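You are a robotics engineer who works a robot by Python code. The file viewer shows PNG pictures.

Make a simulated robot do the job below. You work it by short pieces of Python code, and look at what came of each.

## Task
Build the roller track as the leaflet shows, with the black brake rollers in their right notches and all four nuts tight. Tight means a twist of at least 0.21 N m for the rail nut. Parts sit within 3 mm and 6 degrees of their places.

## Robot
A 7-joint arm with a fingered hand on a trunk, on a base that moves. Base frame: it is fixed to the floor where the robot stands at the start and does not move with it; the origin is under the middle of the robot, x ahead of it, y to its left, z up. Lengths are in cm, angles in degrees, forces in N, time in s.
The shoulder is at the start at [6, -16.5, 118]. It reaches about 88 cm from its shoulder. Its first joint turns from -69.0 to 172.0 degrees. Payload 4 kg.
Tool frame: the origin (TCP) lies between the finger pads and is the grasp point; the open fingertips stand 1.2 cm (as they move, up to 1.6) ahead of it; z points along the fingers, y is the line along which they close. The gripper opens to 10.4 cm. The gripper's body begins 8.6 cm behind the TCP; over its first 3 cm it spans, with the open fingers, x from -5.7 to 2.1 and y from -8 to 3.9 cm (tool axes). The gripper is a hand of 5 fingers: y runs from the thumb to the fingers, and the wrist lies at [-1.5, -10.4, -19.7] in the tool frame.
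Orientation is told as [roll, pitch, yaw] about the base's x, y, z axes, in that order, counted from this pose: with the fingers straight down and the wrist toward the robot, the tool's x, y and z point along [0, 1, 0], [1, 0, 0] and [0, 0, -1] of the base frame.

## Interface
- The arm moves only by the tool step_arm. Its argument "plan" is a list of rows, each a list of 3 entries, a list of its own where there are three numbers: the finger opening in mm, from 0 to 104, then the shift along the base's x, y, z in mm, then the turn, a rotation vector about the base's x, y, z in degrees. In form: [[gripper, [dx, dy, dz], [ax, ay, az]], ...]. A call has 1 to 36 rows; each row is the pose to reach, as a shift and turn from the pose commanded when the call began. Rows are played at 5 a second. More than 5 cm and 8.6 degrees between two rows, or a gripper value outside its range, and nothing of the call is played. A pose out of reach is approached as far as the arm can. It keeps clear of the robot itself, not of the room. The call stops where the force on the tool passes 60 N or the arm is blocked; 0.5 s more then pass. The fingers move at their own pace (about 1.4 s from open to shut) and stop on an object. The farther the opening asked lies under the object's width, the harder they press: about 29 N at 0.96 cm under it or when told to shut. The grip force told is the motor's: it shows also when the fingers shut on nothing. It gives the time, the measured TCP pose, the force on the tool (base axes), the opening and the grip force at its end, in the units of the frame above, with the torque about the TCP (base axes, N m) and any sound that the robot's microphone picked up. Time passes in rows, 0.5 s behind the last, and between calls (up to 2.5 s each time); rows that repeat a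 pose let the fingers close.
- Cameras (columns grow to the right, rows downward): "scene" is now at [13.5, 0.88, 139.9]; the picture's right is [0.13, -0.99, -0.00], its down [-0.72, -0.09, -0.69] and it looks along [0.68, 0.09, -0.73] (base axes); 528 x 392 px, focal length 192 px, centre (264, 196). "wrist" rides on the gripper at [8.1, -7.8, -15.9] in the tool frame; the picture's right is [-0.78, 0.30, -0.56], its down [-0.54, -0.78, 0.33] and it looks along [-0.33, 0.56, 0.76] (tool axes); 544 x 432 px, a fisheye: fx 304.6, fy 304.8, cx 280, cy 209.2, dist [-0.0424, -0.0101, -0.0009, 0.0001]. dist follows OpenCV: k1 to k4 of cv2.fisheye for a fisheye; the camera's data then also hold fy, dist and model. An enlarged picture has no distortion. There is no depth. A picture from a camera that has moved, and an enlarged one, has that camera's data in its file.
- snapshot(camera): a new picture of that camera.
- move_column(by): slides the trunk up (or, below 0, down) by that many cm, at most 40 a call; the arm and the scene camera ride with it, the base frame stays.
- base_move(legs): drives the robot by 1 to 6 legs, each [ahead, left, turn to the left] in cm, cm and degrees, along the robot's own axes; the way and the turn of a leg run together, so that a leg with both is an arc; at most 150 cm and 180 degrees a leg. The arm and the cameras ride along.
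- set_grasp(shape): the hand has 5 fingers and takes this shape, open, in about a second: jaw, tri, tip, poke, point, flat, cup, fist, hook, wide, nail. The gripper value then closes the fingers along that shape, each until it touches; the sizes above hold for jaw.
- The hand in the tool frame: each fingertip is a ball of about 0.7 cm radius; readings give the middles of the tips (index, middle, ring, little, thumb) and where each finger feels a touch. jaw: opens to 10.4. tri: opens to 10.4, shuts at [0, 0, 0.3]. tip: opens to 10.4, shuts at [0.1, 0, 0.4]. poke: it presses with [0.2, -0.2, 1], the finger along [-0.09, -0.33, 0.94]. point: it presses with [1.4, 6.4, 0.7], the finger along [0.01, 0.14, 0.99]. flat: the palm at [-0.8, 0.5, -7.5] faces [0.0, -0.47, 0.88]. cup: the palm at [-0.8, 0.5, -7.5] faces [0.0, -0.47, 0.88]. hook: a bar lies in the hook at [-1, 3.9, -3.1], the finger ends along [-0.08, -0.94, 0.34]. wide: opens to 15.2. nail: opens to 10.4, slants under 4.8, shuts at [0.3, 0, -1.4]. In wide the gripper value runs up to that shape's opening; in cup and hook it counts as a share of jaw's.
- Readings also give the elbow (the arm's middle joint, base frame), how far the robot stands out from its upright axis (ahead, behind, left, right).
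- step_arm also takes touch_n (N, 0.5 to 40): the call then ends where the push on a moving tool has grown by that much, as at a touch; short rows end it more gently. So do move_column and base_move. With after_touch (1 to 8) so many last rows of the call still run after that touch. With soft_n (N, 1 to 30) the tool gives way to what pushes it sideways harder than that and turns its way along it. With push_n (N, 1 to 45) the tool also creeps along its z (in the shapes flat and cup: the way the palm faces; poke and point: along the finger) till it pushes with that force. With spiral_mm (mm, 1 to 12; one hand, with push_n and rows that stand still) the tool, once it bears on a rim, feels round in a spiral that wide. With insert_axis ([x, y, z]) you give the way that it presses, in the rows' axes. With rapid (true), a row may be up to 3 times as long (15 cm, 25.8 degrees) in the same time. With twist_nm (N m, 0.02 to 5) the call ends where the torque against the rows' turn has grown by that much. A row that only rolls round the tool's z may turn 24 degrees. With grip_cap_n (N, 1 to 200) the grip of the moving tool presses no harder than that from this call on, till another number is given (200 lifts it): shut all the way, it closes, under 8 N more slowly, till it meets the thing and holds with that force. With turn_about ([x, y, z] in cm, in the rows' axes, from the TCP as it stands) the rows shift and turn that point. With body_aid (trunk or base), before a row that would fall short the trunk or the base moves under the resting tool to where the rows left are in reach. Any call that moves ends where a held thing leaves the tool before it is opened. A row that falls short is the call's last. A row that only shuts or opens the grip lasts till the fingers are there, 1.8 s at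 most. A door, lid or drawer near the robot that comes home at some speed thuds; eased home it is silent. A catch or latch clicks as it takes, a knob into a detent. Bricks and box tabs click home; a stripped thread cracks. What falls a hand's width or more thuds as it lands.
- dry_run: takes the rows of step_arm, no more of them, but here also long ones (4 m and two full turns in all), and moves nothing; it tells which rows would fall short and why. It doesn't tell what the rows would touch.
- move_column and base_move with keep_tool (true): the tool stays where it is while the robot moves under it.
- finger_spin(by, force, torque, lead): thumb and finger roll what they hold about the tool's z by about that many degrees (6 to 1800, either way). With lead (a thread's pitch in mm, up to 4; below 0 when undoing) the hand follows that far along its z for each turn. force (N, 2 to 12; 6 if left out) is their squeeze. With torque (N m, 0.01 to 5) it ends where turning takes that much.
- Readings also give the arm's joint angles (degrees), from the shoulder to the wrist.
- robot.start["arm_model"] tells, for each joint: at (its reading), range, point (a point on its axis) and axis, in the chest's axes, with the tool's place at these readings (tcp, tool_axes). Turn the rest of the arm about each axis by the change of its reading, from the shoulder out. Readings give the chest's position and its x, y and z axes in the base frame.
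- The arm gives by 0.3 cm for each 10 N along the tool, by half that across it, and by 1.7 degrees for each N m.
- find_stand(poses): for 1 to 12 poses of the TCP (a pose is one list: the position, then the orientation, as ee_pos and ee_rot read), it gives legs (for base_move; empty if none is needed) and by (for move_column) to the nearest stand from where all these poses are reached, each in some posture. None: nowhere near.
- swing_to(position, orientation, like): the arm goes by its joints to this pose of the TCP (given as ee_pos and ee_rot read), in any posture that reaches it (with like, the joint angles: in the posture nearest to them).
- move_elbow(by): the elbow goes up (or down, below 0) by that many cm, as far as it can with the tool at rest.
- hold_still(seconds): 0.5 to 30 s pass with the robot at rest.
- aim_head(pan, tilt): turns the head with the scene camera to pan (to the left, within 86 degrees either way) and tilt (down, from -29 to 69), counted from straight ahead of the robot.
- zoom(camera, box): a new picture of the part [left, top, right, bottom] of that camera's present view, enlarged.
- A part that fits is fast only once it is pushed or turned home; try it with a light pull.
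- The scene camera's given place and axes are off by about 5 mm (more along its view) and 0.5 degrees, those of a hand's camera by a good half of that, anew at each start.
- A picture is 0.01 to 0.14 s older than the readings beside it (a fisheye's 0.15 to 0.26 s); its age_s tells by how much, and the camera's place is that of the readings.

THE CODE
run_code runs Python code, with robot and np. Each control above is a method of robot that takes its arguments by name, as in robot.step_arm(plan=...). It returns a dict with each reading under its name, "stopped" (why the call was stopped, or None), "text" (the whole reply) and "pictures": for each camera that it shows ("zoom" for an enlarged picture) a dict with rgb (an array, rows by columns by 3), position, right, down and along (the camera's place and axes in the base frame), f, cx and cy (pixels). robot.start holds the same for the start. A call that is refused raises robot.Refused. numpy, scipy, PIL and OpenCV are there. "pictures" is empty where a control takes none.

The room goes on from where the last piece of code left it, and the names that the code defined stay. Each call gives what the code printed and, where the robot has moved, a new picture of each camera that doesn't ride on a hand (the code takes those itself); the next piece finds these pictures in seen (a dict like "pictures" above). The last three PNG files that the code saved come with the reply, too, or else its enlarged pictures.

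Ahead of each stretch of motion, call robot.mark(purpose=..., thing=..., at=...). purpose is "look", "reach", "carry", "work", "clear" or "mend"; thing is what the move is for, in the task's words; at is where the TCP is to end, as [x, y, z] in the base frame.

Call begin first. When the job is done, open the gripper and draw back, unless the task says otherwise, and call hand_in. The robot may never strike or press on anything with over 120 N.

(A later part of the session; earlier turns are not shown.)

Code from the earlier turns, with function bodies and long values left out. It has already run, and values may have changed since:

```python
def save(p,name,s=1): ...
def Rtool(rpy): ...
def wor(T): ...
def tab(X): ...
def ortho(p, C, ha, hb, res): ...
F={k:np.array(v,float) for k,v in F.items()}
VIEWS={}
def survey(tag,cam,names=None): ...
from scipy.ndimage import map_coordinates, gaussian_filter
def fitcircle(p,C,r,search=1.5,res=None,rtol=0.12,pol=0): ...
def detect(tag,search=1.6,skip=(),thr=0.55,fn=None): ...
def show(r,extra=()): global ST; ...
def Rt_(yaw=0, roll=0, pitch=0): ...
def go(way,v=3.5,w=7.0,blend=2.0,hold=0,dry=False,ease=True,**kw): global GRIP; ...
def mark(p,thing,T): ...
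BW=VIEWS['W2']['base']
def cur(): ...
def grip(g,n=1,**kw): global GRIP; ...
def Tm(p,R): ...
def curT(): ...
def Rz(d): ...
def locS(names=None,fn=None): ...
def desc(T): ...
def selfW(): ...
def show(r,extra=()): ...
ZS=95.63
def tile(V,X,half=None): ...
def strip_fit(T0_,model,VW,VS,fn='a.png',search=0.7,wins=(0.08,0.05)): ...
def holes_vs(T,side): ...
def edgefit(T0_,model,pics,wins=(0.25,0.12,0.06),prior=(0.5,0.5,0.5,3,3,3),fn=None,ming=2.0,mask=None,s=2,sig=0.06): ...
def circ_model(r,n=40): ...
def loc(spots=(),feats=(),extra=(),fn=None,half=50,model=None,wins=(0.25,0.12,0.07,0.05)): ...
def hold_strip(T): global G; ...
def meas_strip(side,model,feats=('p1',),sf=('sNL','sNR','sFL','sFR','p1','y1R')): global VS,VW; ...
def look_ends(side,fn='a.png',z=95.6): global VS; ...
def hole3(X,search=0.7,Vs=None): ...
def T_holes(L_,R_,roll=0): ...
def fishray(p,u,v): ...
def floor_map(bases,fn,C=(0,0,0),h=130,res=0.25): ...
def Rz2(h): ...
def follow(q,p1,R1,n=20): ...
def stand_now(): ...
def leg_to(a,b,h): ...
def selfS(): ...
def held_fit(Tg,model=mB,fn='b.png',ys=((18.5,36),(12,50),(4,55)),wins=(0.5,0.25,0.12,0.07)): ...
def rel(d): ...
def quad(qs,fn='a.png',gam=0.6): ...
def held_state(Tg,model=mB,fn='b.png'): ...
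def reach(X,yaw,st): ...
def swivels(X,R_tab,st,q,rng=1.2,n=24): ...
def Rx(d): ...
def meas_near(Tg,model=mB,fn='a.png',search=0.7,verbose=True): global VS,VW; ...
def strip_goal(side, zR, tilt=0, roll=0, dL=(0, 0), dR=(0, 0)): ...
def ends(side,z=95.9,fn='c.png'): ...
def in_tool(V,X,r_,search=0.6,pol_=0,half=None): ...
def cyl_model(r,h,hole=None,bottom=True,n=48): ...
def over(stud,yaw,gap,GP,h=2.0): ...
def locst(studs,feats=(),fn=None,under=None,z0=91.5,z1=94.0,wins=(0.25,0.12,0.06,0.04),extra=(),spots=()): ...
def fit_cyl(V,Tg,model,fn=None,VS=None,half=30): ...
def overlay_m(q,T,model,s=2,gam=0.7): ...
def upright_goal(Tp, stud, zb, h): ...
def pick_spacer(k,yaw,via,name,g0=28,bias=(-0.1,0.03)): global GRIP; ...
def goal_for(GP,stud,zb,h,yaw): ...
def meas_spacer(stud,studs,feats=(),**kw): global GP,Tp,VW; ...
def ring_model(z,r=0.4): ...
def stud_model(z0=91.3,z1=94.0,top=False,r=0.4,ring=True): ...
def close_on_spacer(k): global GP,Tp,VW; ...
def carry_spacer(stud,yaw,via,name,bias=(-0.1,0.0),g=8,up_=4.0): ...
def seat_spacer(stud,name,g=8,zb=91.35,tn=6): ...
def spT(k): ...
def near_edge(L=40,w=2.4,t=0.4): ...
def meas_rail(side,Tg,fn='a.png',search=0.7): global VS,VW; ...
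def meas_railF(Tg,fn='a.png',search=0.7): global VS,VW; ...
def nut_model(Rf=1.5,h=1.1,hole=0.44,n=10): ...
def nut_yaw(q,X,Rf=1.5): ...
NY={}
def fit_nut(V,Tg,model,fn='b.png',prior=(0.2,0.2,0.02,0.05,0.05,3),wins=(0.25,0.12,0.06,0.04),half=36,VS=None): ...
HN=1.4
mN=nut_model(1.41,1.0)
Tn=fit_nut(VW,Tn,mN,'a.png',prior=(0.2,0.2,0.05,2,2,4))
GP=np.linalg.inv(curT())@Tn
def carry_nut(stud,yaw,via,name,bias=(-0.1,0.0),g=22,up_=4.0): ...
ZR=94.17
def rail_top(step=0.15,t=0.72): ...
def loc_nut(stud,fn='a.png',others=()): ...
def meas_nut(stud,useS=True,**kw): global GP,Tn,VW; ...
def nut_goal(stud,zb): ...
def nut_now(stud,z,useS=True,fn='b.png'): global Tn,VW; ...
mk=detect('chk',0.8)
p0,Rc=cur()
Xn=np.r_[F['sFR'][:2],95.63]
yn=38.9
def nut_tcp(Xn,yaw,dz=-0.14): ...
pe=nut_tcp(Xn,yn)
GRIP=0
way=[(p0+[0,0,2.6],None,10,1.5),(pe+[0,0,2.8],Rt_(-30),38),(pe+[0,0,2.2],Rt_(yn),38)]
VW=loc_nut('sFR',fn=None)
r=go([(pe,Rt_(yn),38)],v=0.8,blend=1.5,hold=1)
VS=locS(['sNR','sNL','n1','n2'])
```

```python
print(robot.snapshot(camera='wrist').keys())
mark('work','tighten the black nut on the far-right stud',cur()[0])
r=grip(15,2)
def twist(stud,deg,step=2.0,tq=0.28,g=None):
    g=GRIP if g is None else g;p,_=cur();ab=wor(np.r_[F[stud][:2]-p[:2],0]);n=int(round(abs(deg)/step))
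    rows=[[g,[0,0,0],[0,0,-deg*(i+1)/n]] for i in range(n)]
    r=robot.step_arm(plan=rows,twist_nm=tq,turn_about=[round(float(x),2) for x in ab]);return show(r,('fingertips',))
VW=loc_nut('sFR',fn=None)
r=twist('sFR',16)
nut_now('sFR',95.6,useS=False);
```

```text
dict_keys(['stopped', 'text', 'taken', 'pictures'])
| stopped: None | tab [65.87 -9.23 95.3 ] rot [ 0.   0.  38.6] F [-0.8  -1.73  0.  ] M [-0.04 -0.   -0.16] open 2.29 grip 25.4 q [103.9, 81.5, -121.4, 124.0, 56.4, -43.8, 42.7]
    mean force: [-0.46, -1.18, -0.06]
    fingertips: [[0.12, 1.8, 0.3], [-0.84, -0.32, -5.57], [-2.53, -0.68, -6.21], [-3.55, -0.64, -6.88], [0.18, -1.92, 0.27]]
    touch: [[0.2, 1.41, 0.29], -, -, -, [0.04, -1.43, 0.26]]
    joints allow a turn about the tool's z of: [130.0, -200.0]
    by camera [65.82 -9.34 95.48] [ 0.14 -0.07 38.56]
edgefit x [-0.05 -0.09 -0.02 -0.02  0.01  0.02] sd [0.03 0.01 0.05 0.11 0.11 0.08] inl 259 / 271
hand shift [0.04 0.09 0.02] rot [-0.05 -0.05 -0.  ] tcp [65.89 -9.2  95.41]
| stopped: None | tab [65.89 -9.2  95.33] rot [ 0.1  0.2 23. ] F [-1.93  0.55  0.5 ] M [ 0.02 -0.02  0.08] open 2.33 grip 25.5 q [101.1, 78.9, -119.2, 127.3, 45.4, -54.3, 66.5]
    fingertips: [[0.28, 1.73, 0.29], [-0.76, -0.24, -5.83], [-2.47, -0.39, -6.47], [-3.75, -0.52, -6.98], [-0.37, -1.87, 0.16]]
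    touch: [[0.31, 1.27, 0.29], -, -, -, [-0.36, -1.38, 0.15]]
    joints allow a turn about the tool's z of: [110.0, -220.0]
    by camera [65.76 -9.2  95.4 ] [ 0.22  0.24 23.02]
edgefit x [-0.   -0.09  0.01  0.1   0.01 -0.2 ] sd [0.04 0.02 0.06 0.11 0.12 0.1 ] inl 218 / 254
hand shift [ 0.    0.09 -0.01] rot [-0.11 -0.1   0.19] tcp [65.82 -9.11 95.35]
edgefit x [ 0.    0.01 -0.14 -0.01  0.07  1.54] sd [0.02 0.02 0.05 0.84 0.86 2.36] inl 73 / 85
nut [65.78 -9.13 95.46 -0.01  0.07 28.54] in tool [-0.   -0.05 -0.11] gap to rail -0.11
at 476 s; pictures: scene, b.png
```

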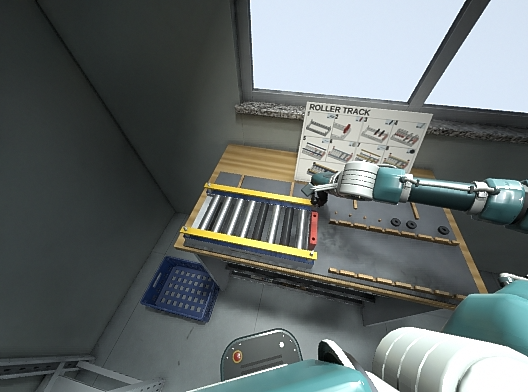

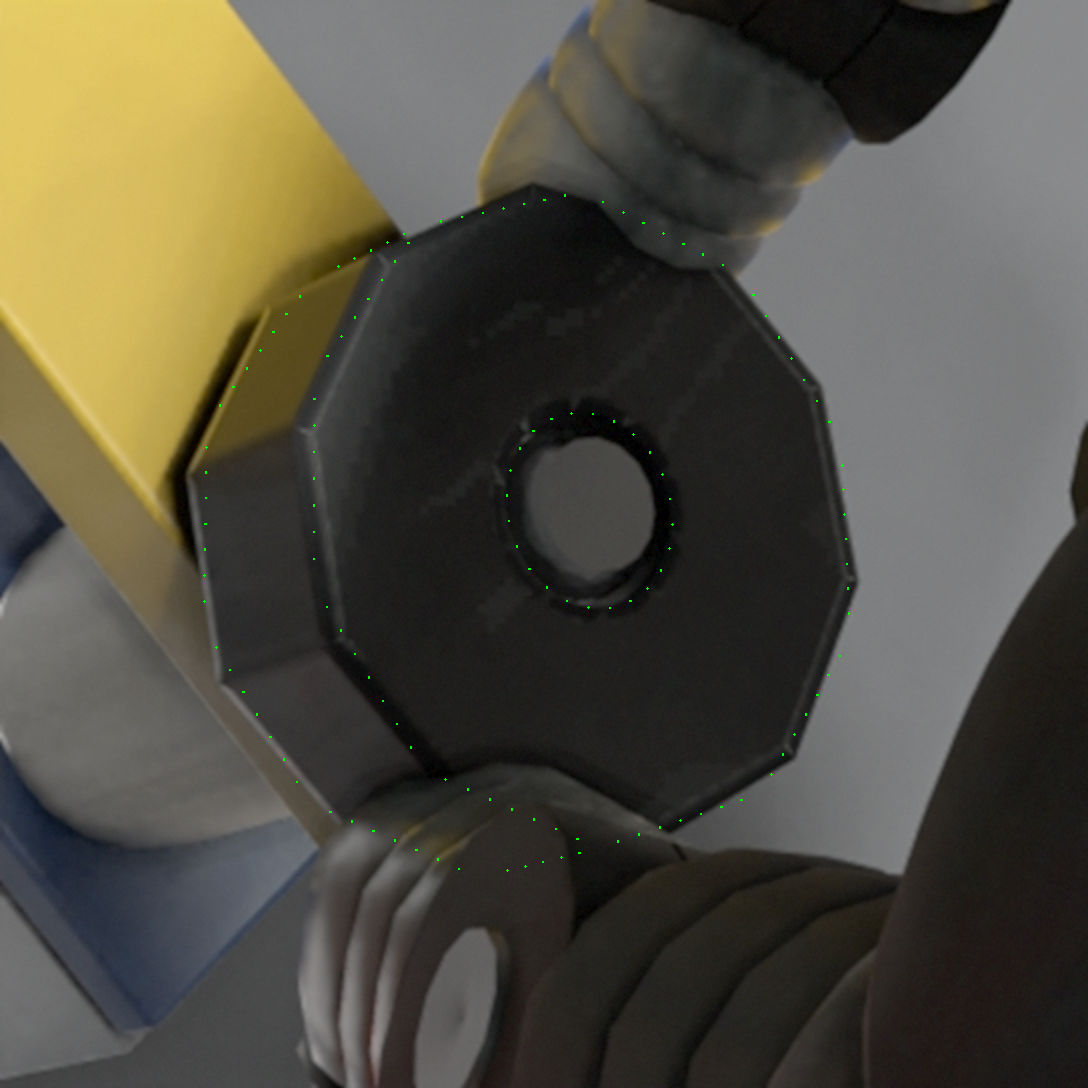

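```python
def nut_angle(V,stud,z=95.6):
    X=np.r_[F[stud][:2],z];q=tile(V,X-[0,0,0.5],36)
    c=fitcircle(q,X,1.46,0.25,rtol=0.02,pol=0)
    best=[]
    im=ortho(q,X,2,2,0.02).astype(np.float32).sum(-1);g=np.log(gaussian_filter(im,1.0)+30);gy,gx=np.gradient(g);c0=(im.shape[0]-1)/2;t=np.linspace(-0.4,0.4,11)[None]
    for y in np.arange(0,36,0.5):
        an=np.radians(y+36*np.arange(10))[:,None];bb=0
        for da in np.arange(-0.08,0.081,0.02):
            for db in np.arange(-0.08,0.081,0.02):
                a=da+1.40*np.cos(an)-t*np.sin(an);b=db+1.40*np.sin(an)+t*np.cos(an);cc=[c0-a/0.02,c0-b/0.02]
                d=map_coordinates(gy,cc,order=1)*np.cos(an)+map_coordinates(gx,cc,order=1)*np.sin(an);bb=max(bb,np.sqrt(np.abs(d)).sum())
        best.append((bb,y))
    return max(best)[1],q
def nut_now(stud,z,useS=True,fn='b.png'):
    global VW,Tn
    VW=loc_nut(stud,fn=None);X=np.r_[F[stud][:2],z];y,q=nut_angle(VW,stud,z)
    Tn=fit_nut(VW,Tm(X,Rz(y)),mN,fn,prior=(0.05,0.05,0.1,1,1,4),wins=(0.1,0.06,0.04),VS=VS if useS else None);print('nut',y,desc(Tn),'in tool',(np.linalg.inv(curT())@Tn)[:3,3],'gap to rail',round(Tn[2,3]-HN-ZR,3));return Tn
nut_now('sFR',95.6,useS=False);
```

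```text
edgefit x [-0.01 -0.09  0.01  0.1   0.01 -0.2 ] sd [0.03 0.02 0.06 0.11 0.12 0.1 ] inl 216 / 252
hand shift [ 0.    0.09 -0.01] rot [-0.11 -0.1   0.19] tcp [65.83 -9.11 95.35]
edgefit x [-0.02  0.03 -0.07  0.28  0.37 -0.16] sd [0.03 0.02 0.05 0.86 0.82 2.14] inl 80 / 97
nut 2.5 [65.76 -9.11 95.53  0.27  0.37  2.34] in tool [ 0.03 -0.06 -0.17] gap to rail -0.043
at 476 s; pictures: b.png
```

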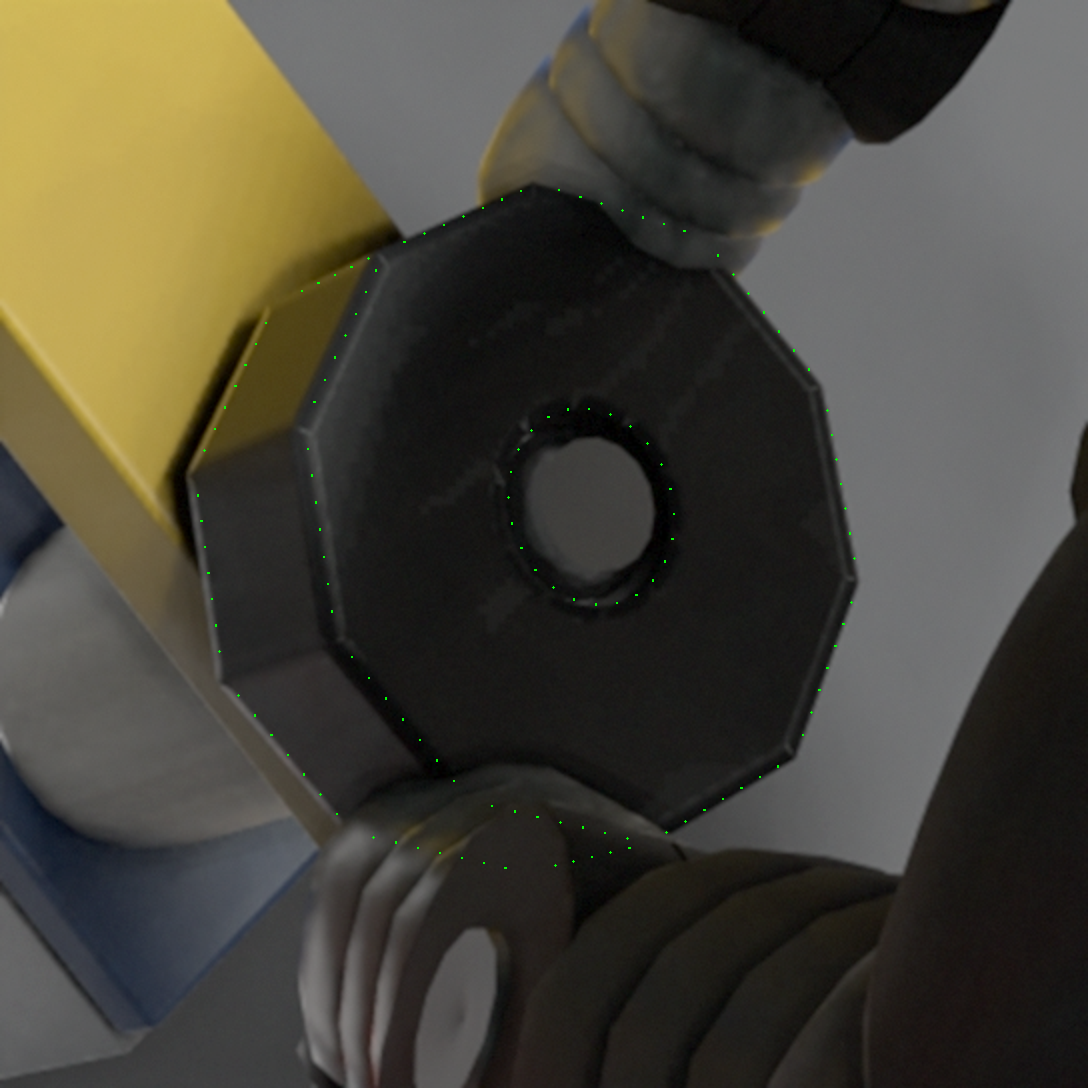

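```python
r=twist('sFR',16,tq=0.22)
nut_now('sFR',95.6,useS=False);
```

```text
| stopped: stopped in row 8: the torque grew by the amount asked; the commanded pose is now the measured one | tab [65.79 -9.27 95.43] rot [-0.4  0.1  8.4] F [-1.59 -4.53 -0.6 ] M [ 0.01 -0.01  0.2 ] open 2.22 grip 23.4 q [100.6, 74.3, -119.4, 128.8, 41.2, -66.1, 85.2]
    fingertips: [[0.0, 1.68, 0.23], [-0.76, -0.24, -5.83], [-2.47, -0.39, -6.47], [-3.75, -0.52, -6.98], [0.27, -1.97, 0.27]]
    touch: [[0.04, 1.36, 0.35], -, -, -, [0.38, -1.48, 0.32]]
    joints allow a turn about the tool's z of: [100.0, -230.0]
    stopped in row 8: the torque grew by the amount asked; the commanded pose is now the measured one
    by camera [65.85 -9.37 95.39] [-0.47  0.12  8.32]
edgefit x [-0.09  0.1  -0.05 -0.07  0.01  0.15] sd [0.03 0.03 0.06 0.11 0.12 0.09] inl 223 / 244
hand shift [ 0.09 -0.1   0.05] rot [ 0.11  0.03 -0.12] tcp [65.91 -9.43 95.46]
edgefit x [ 0.03  0.04 -0.04  0.25 -0.05 -0.28] sd [0.02 0.03 0.05 0.74 0.9  2.  ] inl 73 / 86
nut 25.0 [65.79 -9.09 95.56  0.25 -0.05 24.71] in tool [ 0.35 -0.07 -0.1 ] gap to rail -0.008
at 480 s; pictures: scene, b.png
```

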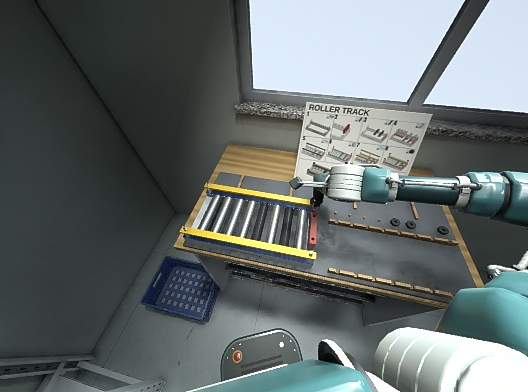

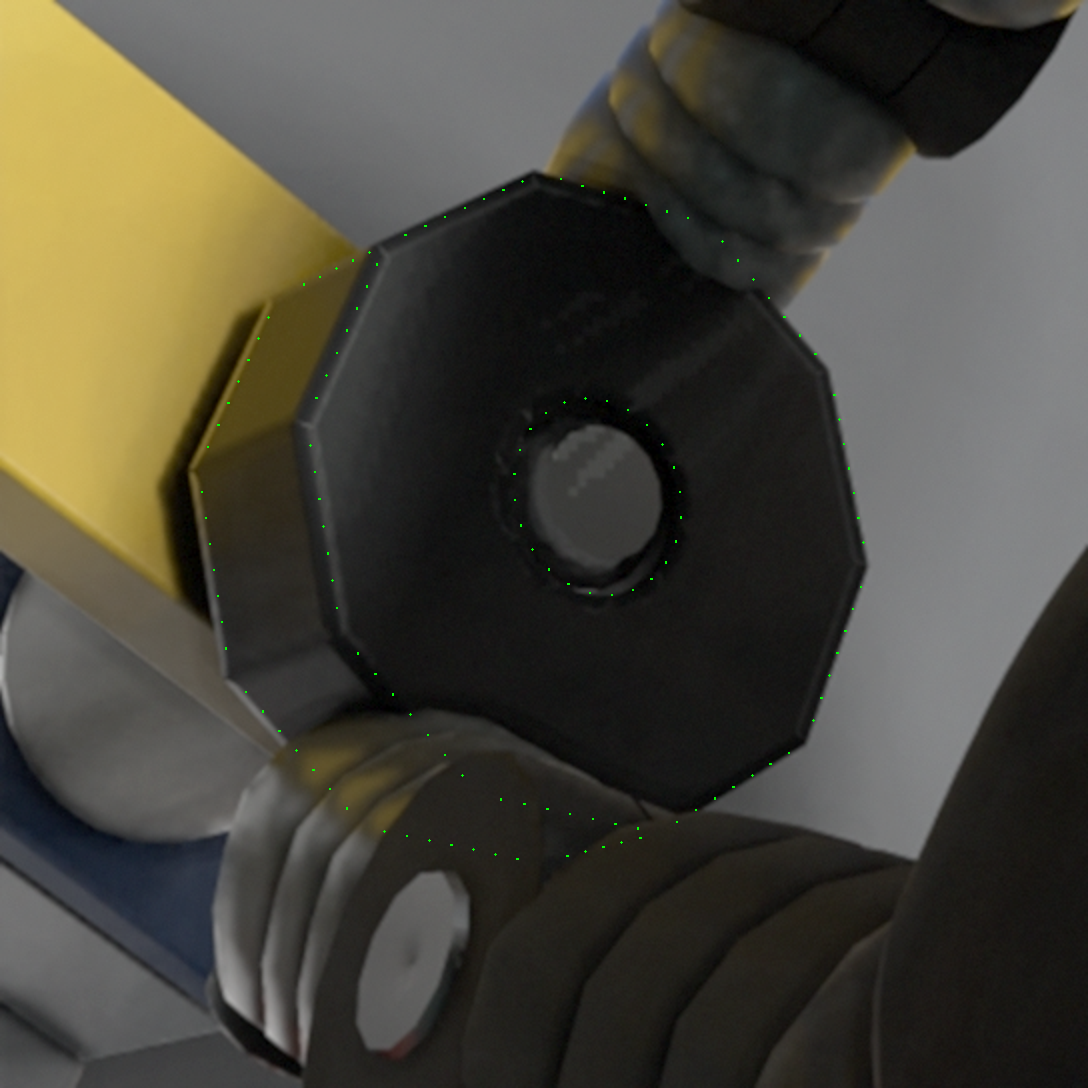

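```python
def mz(n=3):
    v=[ST['moment'][2]]
    for i in range(n):
        r=robot.hold_still(seconds=0.5);v.append(r['moment'][2])
    show(r,('fingertips',));print('Mz',v,np.mean(v).round(3));return np.mean(v)
r=twist('sFR',8,step=1.0,tq=0.14);mz(2)
nut_now('sFR',95.6,useS=False);
```

```text
| stopped: None | tab [65.7  -9.21 95.4 ] rot [-0.4  0.1  0.7] F [-1.79  1.46 -0.5 ] M [-0.02 -0.03  0.32] open 2.25 grip 22.2 q [99.4, 71.8, -118.3, 129.1, 40.9, -72.2, 93.7]
    fingertips: [[0.05, 1.73, 0.32], [-0.76, -0.24, -5.83], [-2.47, -0.39, -6.47], [-3.75, -0.52, -6.98], [0.0, -1.86, 0.12]]
    touch: [[-0.15, 1.45, 0.33], -, -, -, [0.14, -1.36, 0.18]]
    joints allow a turn about the tool's z of: [90.0, -240.0]
    by camera [65.73 -9.24 95.38] [-0.37  0.04  0.71]
| stopped: None | tab [65.7  -9.22 95.4 ] rot [-0.4  0.1  0.7] F [-0.99  2.65 -0.3 ] M [ 0.05 -0.07  0.29] open 2.26 grip 22.2 q [99.4, 71.9, -118.3, 129.1, 40.9, -72.2, 93.7]
    mean force: [-1.54, 2.21, -0.03]
    fingertips: [[0.05, 1.73, 0.32], [-0.76, -0.24, -5.83], [-2.47, -0.39, -6.47], [-3.75, -0.52, -6.98], [0.0, -1.86, 0.12]]
    touch: [[-0.05, 1.37, 0.27], -, -, -, [0.07, -1.45, 0.22]]
    by camera [65.72 -9.24 95.38] [-0.39  0.03  0.68]
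Mz [0.32, 0.3, 0.29] 0.303
edgefit x [-0.12 -0.1  -0.04 -0.    0.03 -0.02] sd [0.02 0.03 0.05 0.11 0.12 0.08] inl 233 / 243
hand shift [0.11 0.1  0.04] rot [-0.    0.01  0.03] tcp [65.82 -9.14 95.43]
edgefit x [ 0.02  0.04 -0.05  0.29  0.05 -0.51] sd [0.02 0.03 0.05 0.74 0.87 2.07] inl 74 / 87
nut 23.5 [65.78 -9.09 95.55  0.29  0.05 22.99] in tool [ 0.04 -0.04 -0.13] gap to rail -0.017
at 483 s; pictures: scene, b.png
```

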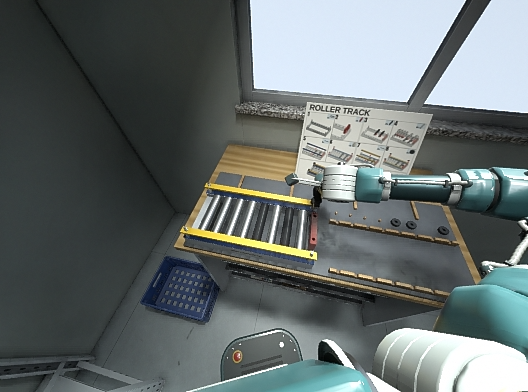

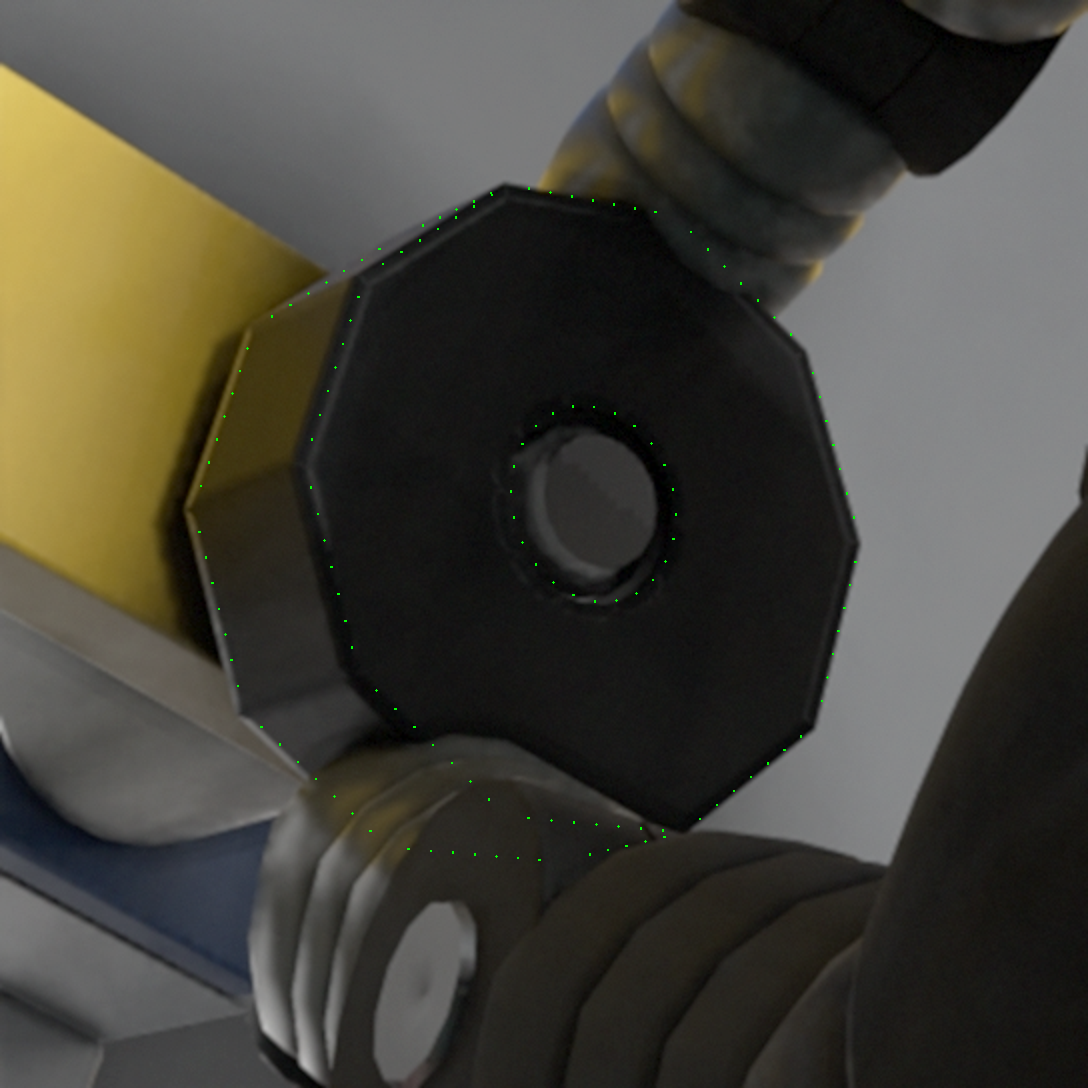

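```python
def pick_nut(k,yaw,via,name,bias=(-0.13,-0.03)):
    global GRIP,VW,Tn,GP
    p0,_=cur();R=Rt_(yaw);gp=np.r_[F[k][:2]+bias,87.52]-tab(R@[0.04,-0.05,0])
    mark('clear','let go of the nut',np.r_[p0[:2],98]);robot.step_arm(plan=[[38,[0,0,0],[0,0,0]]]);GRIP=38
    mark('reach',name,gp)
    way=[(np.r_[p0[:2],98.5],None,38,2.0)]+via+[(gp+[0,0,4.5],R,38),(gp+[0,0,1.2],R,38,1.8),(gp,R,38,0.9)]
    r=go(way,v=3.8,w=8,blend=2,hold=1)
    VW=selfW();Tn=fit_nut(VW,Tm(np.r_[F[k][:2]+bias,87.62],Rz(NY[k])),mN,'a.png',prior=(0.2,0.2,0.05,0.05,0.05,4));d=(np.linalg.inv(curT())@Tn)[:3,3];print(desc(Tn),'in tool',d)
    return d
def close_nut():
    global VW,Tn,GP
    grip(22,1);VW=selfW();Tn=fit_nut(VW,Tn,mN,'b.png',prior=(0.2,0.2,0.05,2,2,4));GP=np.linalg.inv(curT())@Tn;print(desc(Tn),GP[:3,3])
d=pick_nut('n1',54,[([68.5,-28,97.0],Rt_(45),38)],'black nut (second)')
if abs(d[0]-0.04)<0.22 and abs(d[1]+0.05)<0.3 and -0.3<d[2]<0.08:close_nut()
save(BW,'w.png',2)
```

```text
| stopped: None | tab [ 68.84 -38.48  87.41] rot [ 0.3  0.1 53.1] F [ 0.15 -0.71 -0.3 ] M [-0.04  0.01  0.  ] open 3.97 grip 0.2 q [101.0, 100.5, -127.1, 83.2, 130.1, -42.9, -69.7]
    joints allow a turn about the tool's z of: [20.0, -120.0]
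    by camera [ 68.92 -38.46  87.5 ] [ 0.31 -0.14 53.1 ]
edgefit x [ 0.04 -0.14  0.02  0.    0.    0.57] sd [0.03 0.01 0.04 0.05 0.05 1.82] inl 111 / 122
[ 68.99 -38.22  87.64   0.     0.    18.57] in tool [ 0.06  0.26 -0.18]
at 488 s; pictures: scene, a.png, w.png
```

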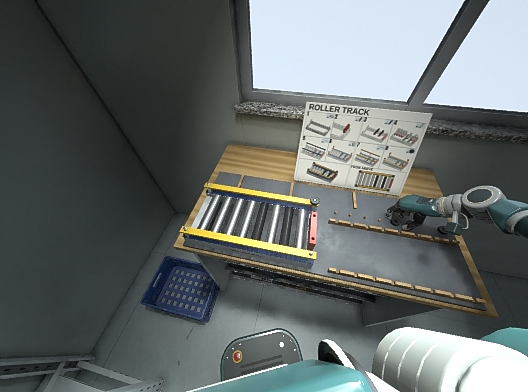

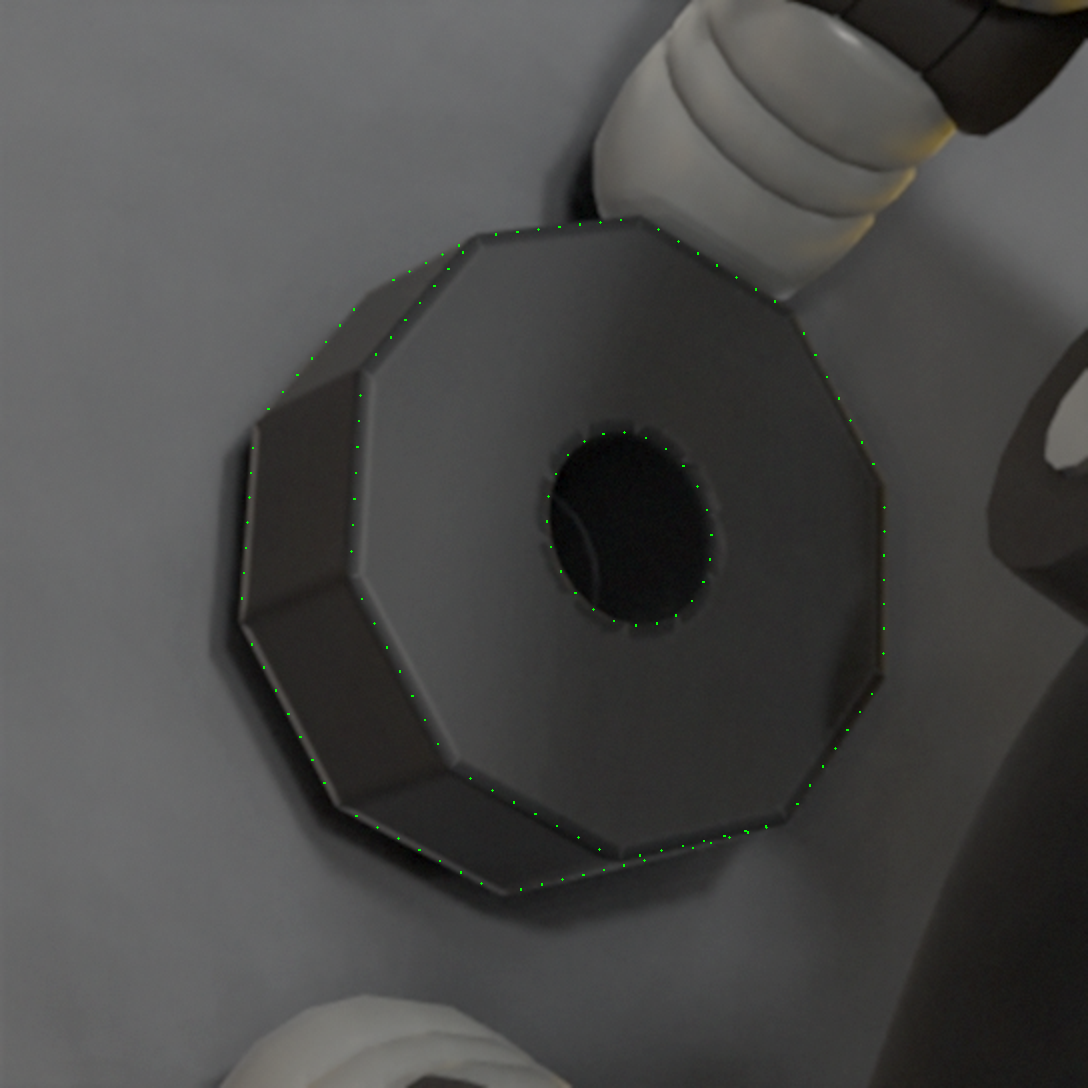

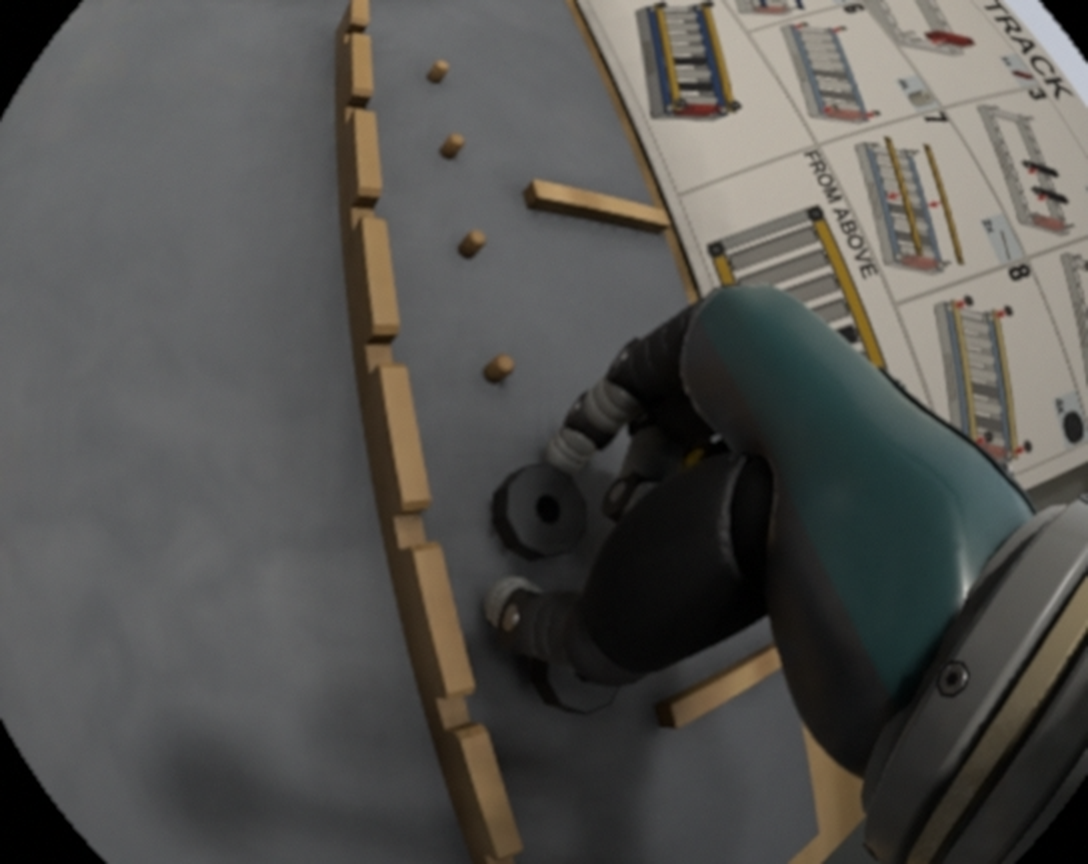

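```python
p0,Rc=cur();r=go([(p0+tab(Rc@[0.02,0.3,-0.06]),None,33)],ease=False)
close_nut()
p0,_=cur();pe=np.r_[F['sNR'][:2],97.6]
for yaw in (120,135):
    go([(p0+[0,0,4],None,22),([63,-32,97.5],Rt_(70),22),(pe+[0,0,1],Rt_(yaw),22),(pe-[0,0,2.2],Rt_(yaw),22),(pe-[0,0,2.2],Rt_(yaw-45),22)],dry=True,w=8)
s_=stand_now();st=(s_[0],s_[1],s_[2],ST['chest position'][2])
for yaw in (75,90,105,120,135,150):
    o=swivels(pe-[0,0,2.2],Rtool([0,0,yaw]),st,[86.5,93.6,-112.1,136.9,96.4,-40.4,-42.3]);b=max(o,key=lambda x:x[0]);print(yaw,round(b[0]),b[1].round(0),o[0][1].round(0),o[0][2][3].round(0))
```

```text
| stopped: None | tab [ 69.06 -38.12  87.55] rot [ 0.3  0.  53.2] F [-0.63  1.11  0.  ] M [-0.   -0.01 -0.01] open 3.38 grip 0.1 q [100.9, 100.1, -126.9, 83.5, 129.8, -42.7, -69.1]
    joints allow a turn about the tool's z of: [20.0, -120.0]
    by camera [ 69.   -38.02  87.55] [ 0.31 -0.07 53.32]
| stopped: None | tab [ 69.1  -38.12  87.54] rot [ 0.3  0.  53.2] F [0.37 0.39 0.1 ] M [-0.02 -0.02 -0.01] open 2.34 grip 14.4 q [100.9, 100.0, -127.0, 83.4, 130.0, -42.7, -69.1]
    mean force: [-0.05, -0.04, -0.04]
    fingertips: [[-0.02, 1.86, 0.25], [-0.77, -0.38, -5.27], [-2.45, -0.69, -6.07], [-3.62, -0.66, -6.76], [0.01, -1.92, 0.15]]
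    touch: [[0.0, 1.4, 0.32], -, -, -, [0.18, -1.35, 0.14]]
    joints allow a turn about the tool's z of: [20.0, -120.0]
    by camera [ 69.04 -38.02  87.53] [ 0.33 -0.07 53.3 ]
edgefit x [ 0.1   0.14  0.01  0.05  0.44 -2.77] sd [0.03 0.01 0.05 1.27 1.08 2.37] inl 83 / 98
[ 69.03 -38.06  87.65   0.04   0.45  15.79] [ 0.04 -0.01 -0.11]
21 would fall short: row 20, 21 (row 20: joint 4 at its end (1 is at the shoulder); short by 0.1 cm and 3.0 degrees; the last pose is in reach with the trunk moved by 5.0 cm; with body_aid the robot looks for a place from which the rows are in reach)
fingertips at the last pose, as now bent (base frame): [[47.7, 10.9, 95.1], [48.7, 8.8, 100.7], [50.4, 8.7, 101.5], [51.5, 8.8, 102.1], [48.1, 7.2, 95.2]]
21 every row is in reach
fingertips at the last pose, as now bent (base frame): [[47.2, 10.7, 95.1], [48.7, 9.0, 100.7], [50.4, 9.3, 101.5], [51.4, 9.8, 102.1], [48.6, 7.3, 95.2]]
75 -1 [ 40.  99. -66. 145.  73. -32.  -1.] [  88.   99. -111.  145.   74.  -40.   -5.] [ 35. -49. 123.]
90 4 [ 41.  97. -64. 140.  94. -37. -31.] [  88.   97. -109.  140.   92.  -43.  -30.] [ 37. -48. 123.]
105 9 [ 42.  93. -63. 135. 106. -47. -51.] [  89.   93. -109.  135.  104.  -49.  -50.] [ 39. -47. 123.]
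120 13 [ 44.  88. -61. 131. 111. -58. -65.] [  90.   88. -108.  131.  112.  -56.  -65.] [ 41. -46. 123.]
135 17 [ 46.  82. -60. 127. 113. -69. -75.] [  91.   83. -108.  127.  117.  -64.  -78.] [ 44. -44. 123.]
150 20 [ 48.  76. -60. 124. 113. -80. -84.] [  91.   77. -108.  124.  119.  -71.  -89.] [ 47. -42. 123.]
at 490 s; pictures: scene, b.png
```

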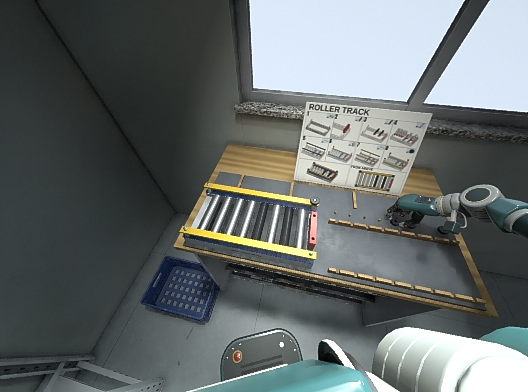

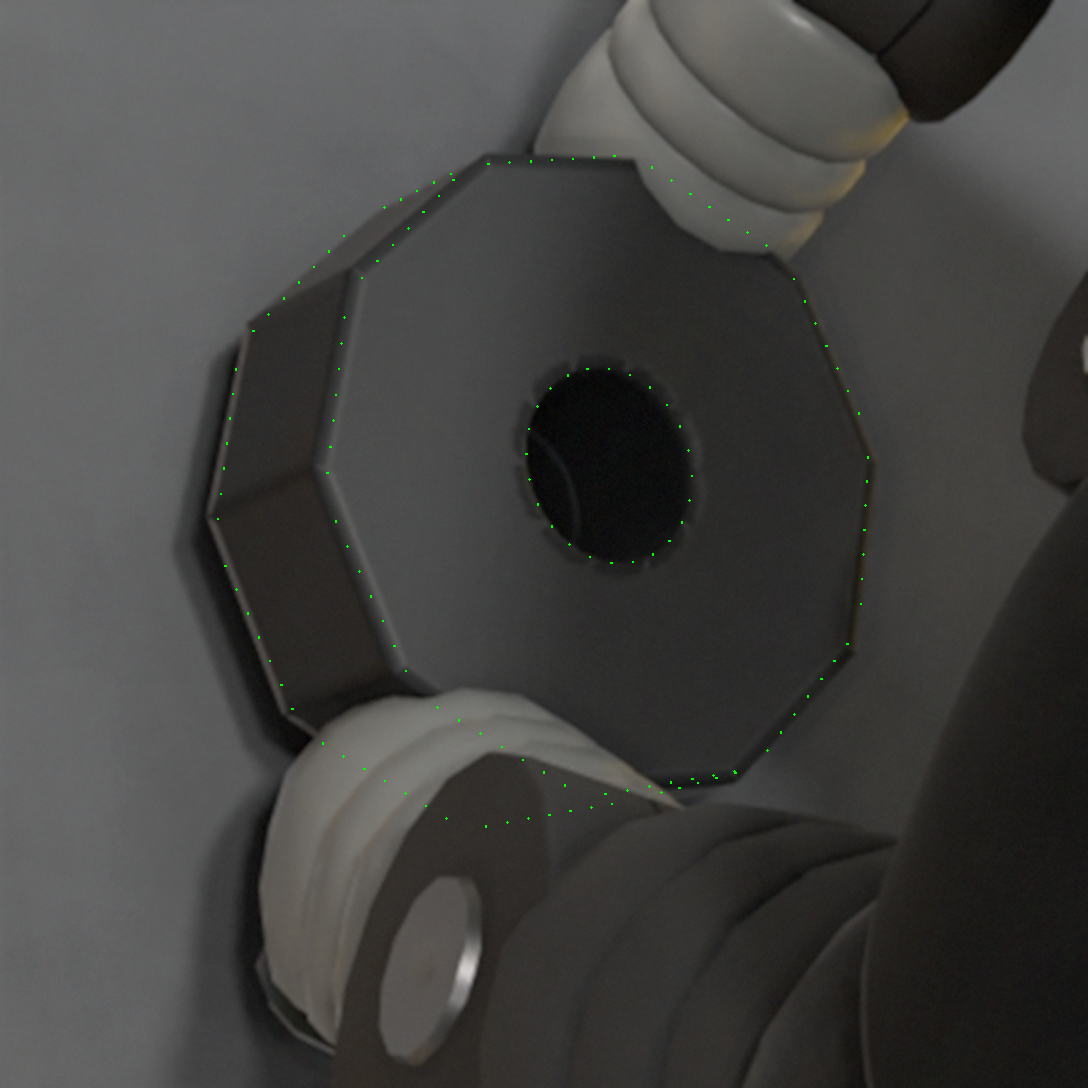

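```python
def carry_nut(stud,yaw,via,name,bias=(-0.1,0.0),g=22,up_=4.0):
    p0,_=cur();R=Rt_(yaw);pe=np.r_[F[stud][:2]+bias,ZS+0.55]-tab(R@(GP@[0,0,-HN,1])[:3])
    mark('carry',name,pe);d=(via[-1][0] if via else p0)-pe;d=np.r_[d[:2]/np.linalg.norm(d[:2]),0]
    return go([(p0+[0,0,up_],None,g,2.0)]+via+[(pe+2.5*d+[0,0,1.2],R,g),(pe,R,g,1.5)],v=3.4,w=8,blend=2,hold=2)
r=carry_nut('sNR',142,[(np.array([63,-32,97.5]),Rt_(75),22)],'black nut to the near-right stud',bias=(0.05,0.05))
VS=locS(['sNL','sFL','n2']);save(BW,'w.png',2)
meas_nut('sNR')
```

```text
| stopped: None | tab [47.85 -9.24 97.65] rot [ -0.4  -0.1 142.1] F [0.52 1.3  0.2 ] M [-0.03 -0.01 -0.01] open 2.42 grip 6.6 q [95.7, 79.9, -109.5, 128.0, 119.2, -67.8, -80.1]
    mean force: [-0.18, 0.0, -0.52]
    touch: [[-0.05, 1.34, 0.48], -, -, -, [0.14, -1.37, 0.27]]
    joints allow a turn about the tool's z of: [50.0, -150.0]
    by camera [47.82 -9.05 97.67] [ -0.46  -0.07 142.07]
scene fix [ 0.02  0.04  0.04  0.03  0.01 -0.03] {'sNL': 0.0, 'n2': 0.0}
edgefit x [ 0.02  0.09  0.03  0.01 -0.01  0.03] sd [0.01 0.03 0.07 0.12 0.12 0.09] inl 130 / 141
hand shift [-0.02 -0.09 -0.03] rot [-0.03  0.03 -0.01] tcp [47.82 -9.23 97.63]
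edgefit x [ 0.02 -0.05 -0.03  0.37  0.02 -3.67] sd [0.01 0.01 0.02 1.15 0.96 1.52] inl 159 / 177
[ 47.85  -9.24  97.71  -0.14  -0.04 100.93] top in tool [-0.01 -0.03 -0.08] bottom vs stud [0.07 0.08 0.69]
at 494 s; pictures: scene, w.png, a.png, b.png
```

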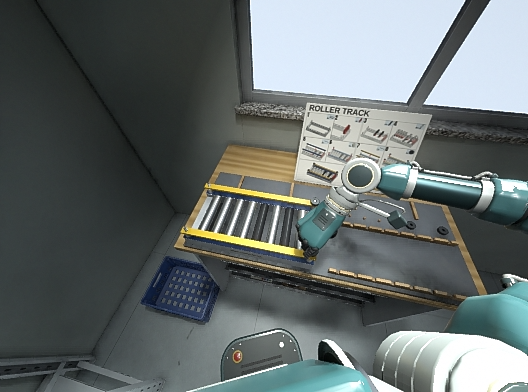

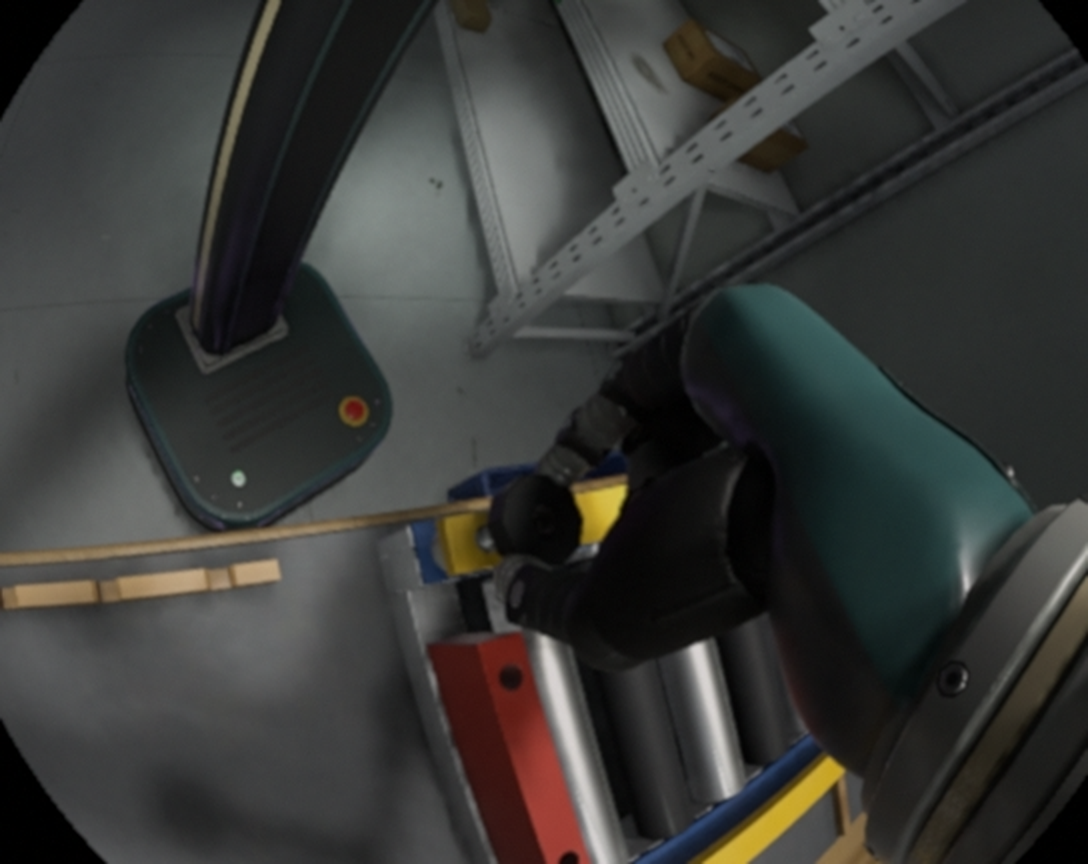

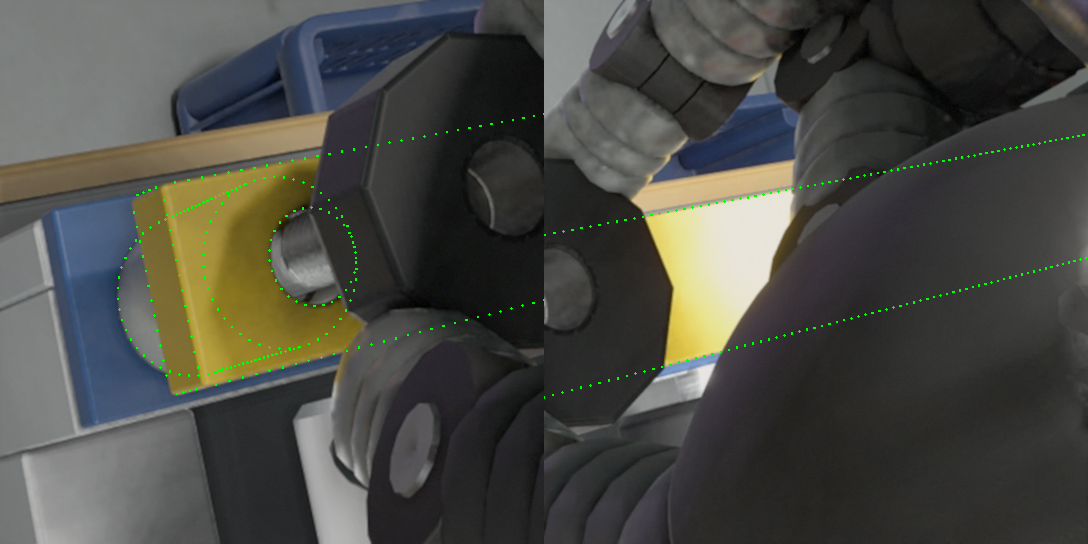

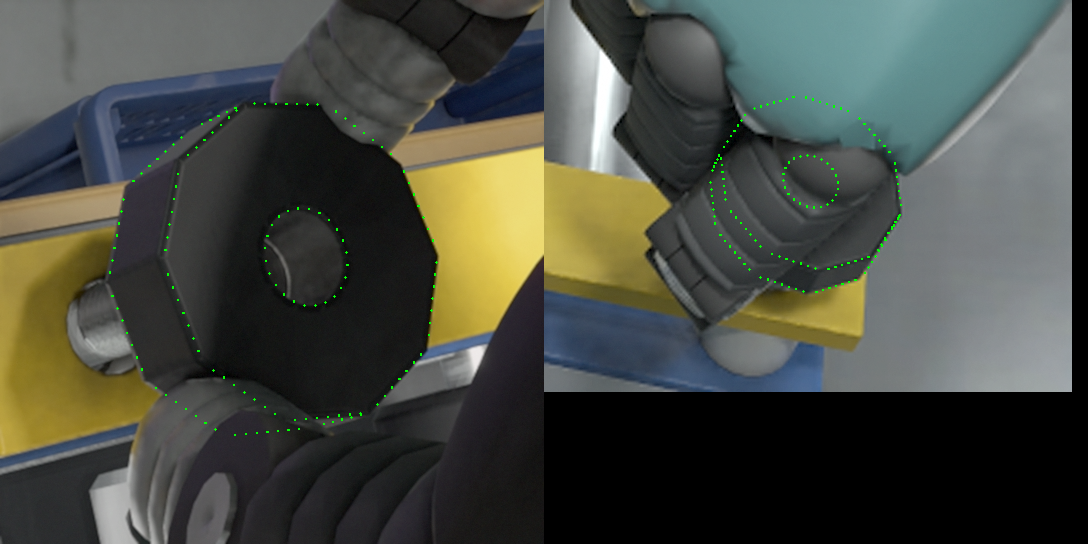

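```python
def lower_nut(stud,name,useS=False):
    pa=nut_goal(stud,ZS+0.25);pb=nut_goal(stud,ZS-1.0)
    mark('work',name,pb)
    r=go([(pa,None,22,0.2),(pb,None,22,0.18)],blend=1.0,touch_n=4.5)
    meas_nut(stud,useS=useS)
lower_nut('sNR','black nut onto the near-right stud')
```

```text
| stopped: None | tab [47.78 -9.25 95.96] rot [ -0.5  -0.2 142.1] F [-1.21  0.48  1.9 ] M [ 0.05  0.   -0.03] open 2.46 grip 6.5 q [93.5, 79.4, -110.4, 127.2, 117.7, -65.8, -81.6]
    touch: [[0.01, 1.43, 0.42], -, -, -, [0.1, -1.43, 0.26]]
    joints allow a turn about the tool's z of: [60.0, -150.0]
    by camera [47.7  -9.19 96.07] [ -0.49  -0.22 142.09]
edgefit x [-0.01  0.04  0.01  0.01 -0.01  0.02] sd [0.01 0.04 0.07 0.12 0.12 0.1 ] inl 111 / 127
hand shift [ 0.01 -0.04 -0.01] rot [-0.01 -0.   -0.01] tcp [47.75 -9.26 96.  ]
edgefit x [-0.04  0.02  0.04  0.19  0.86 -0.85] sd [0.05 0.01 0.07 1.41 0.97 2.02] inl 107 / 113
[ 47.77  -9.3   96.13   0.08   0.68 100.1 ] top in tool [ 0.03 -0.04 -0.12] bottom vs stud [-0.02 -0.   -0.9 ]
at 496 s; pictures: scene, a.png, b.png
```

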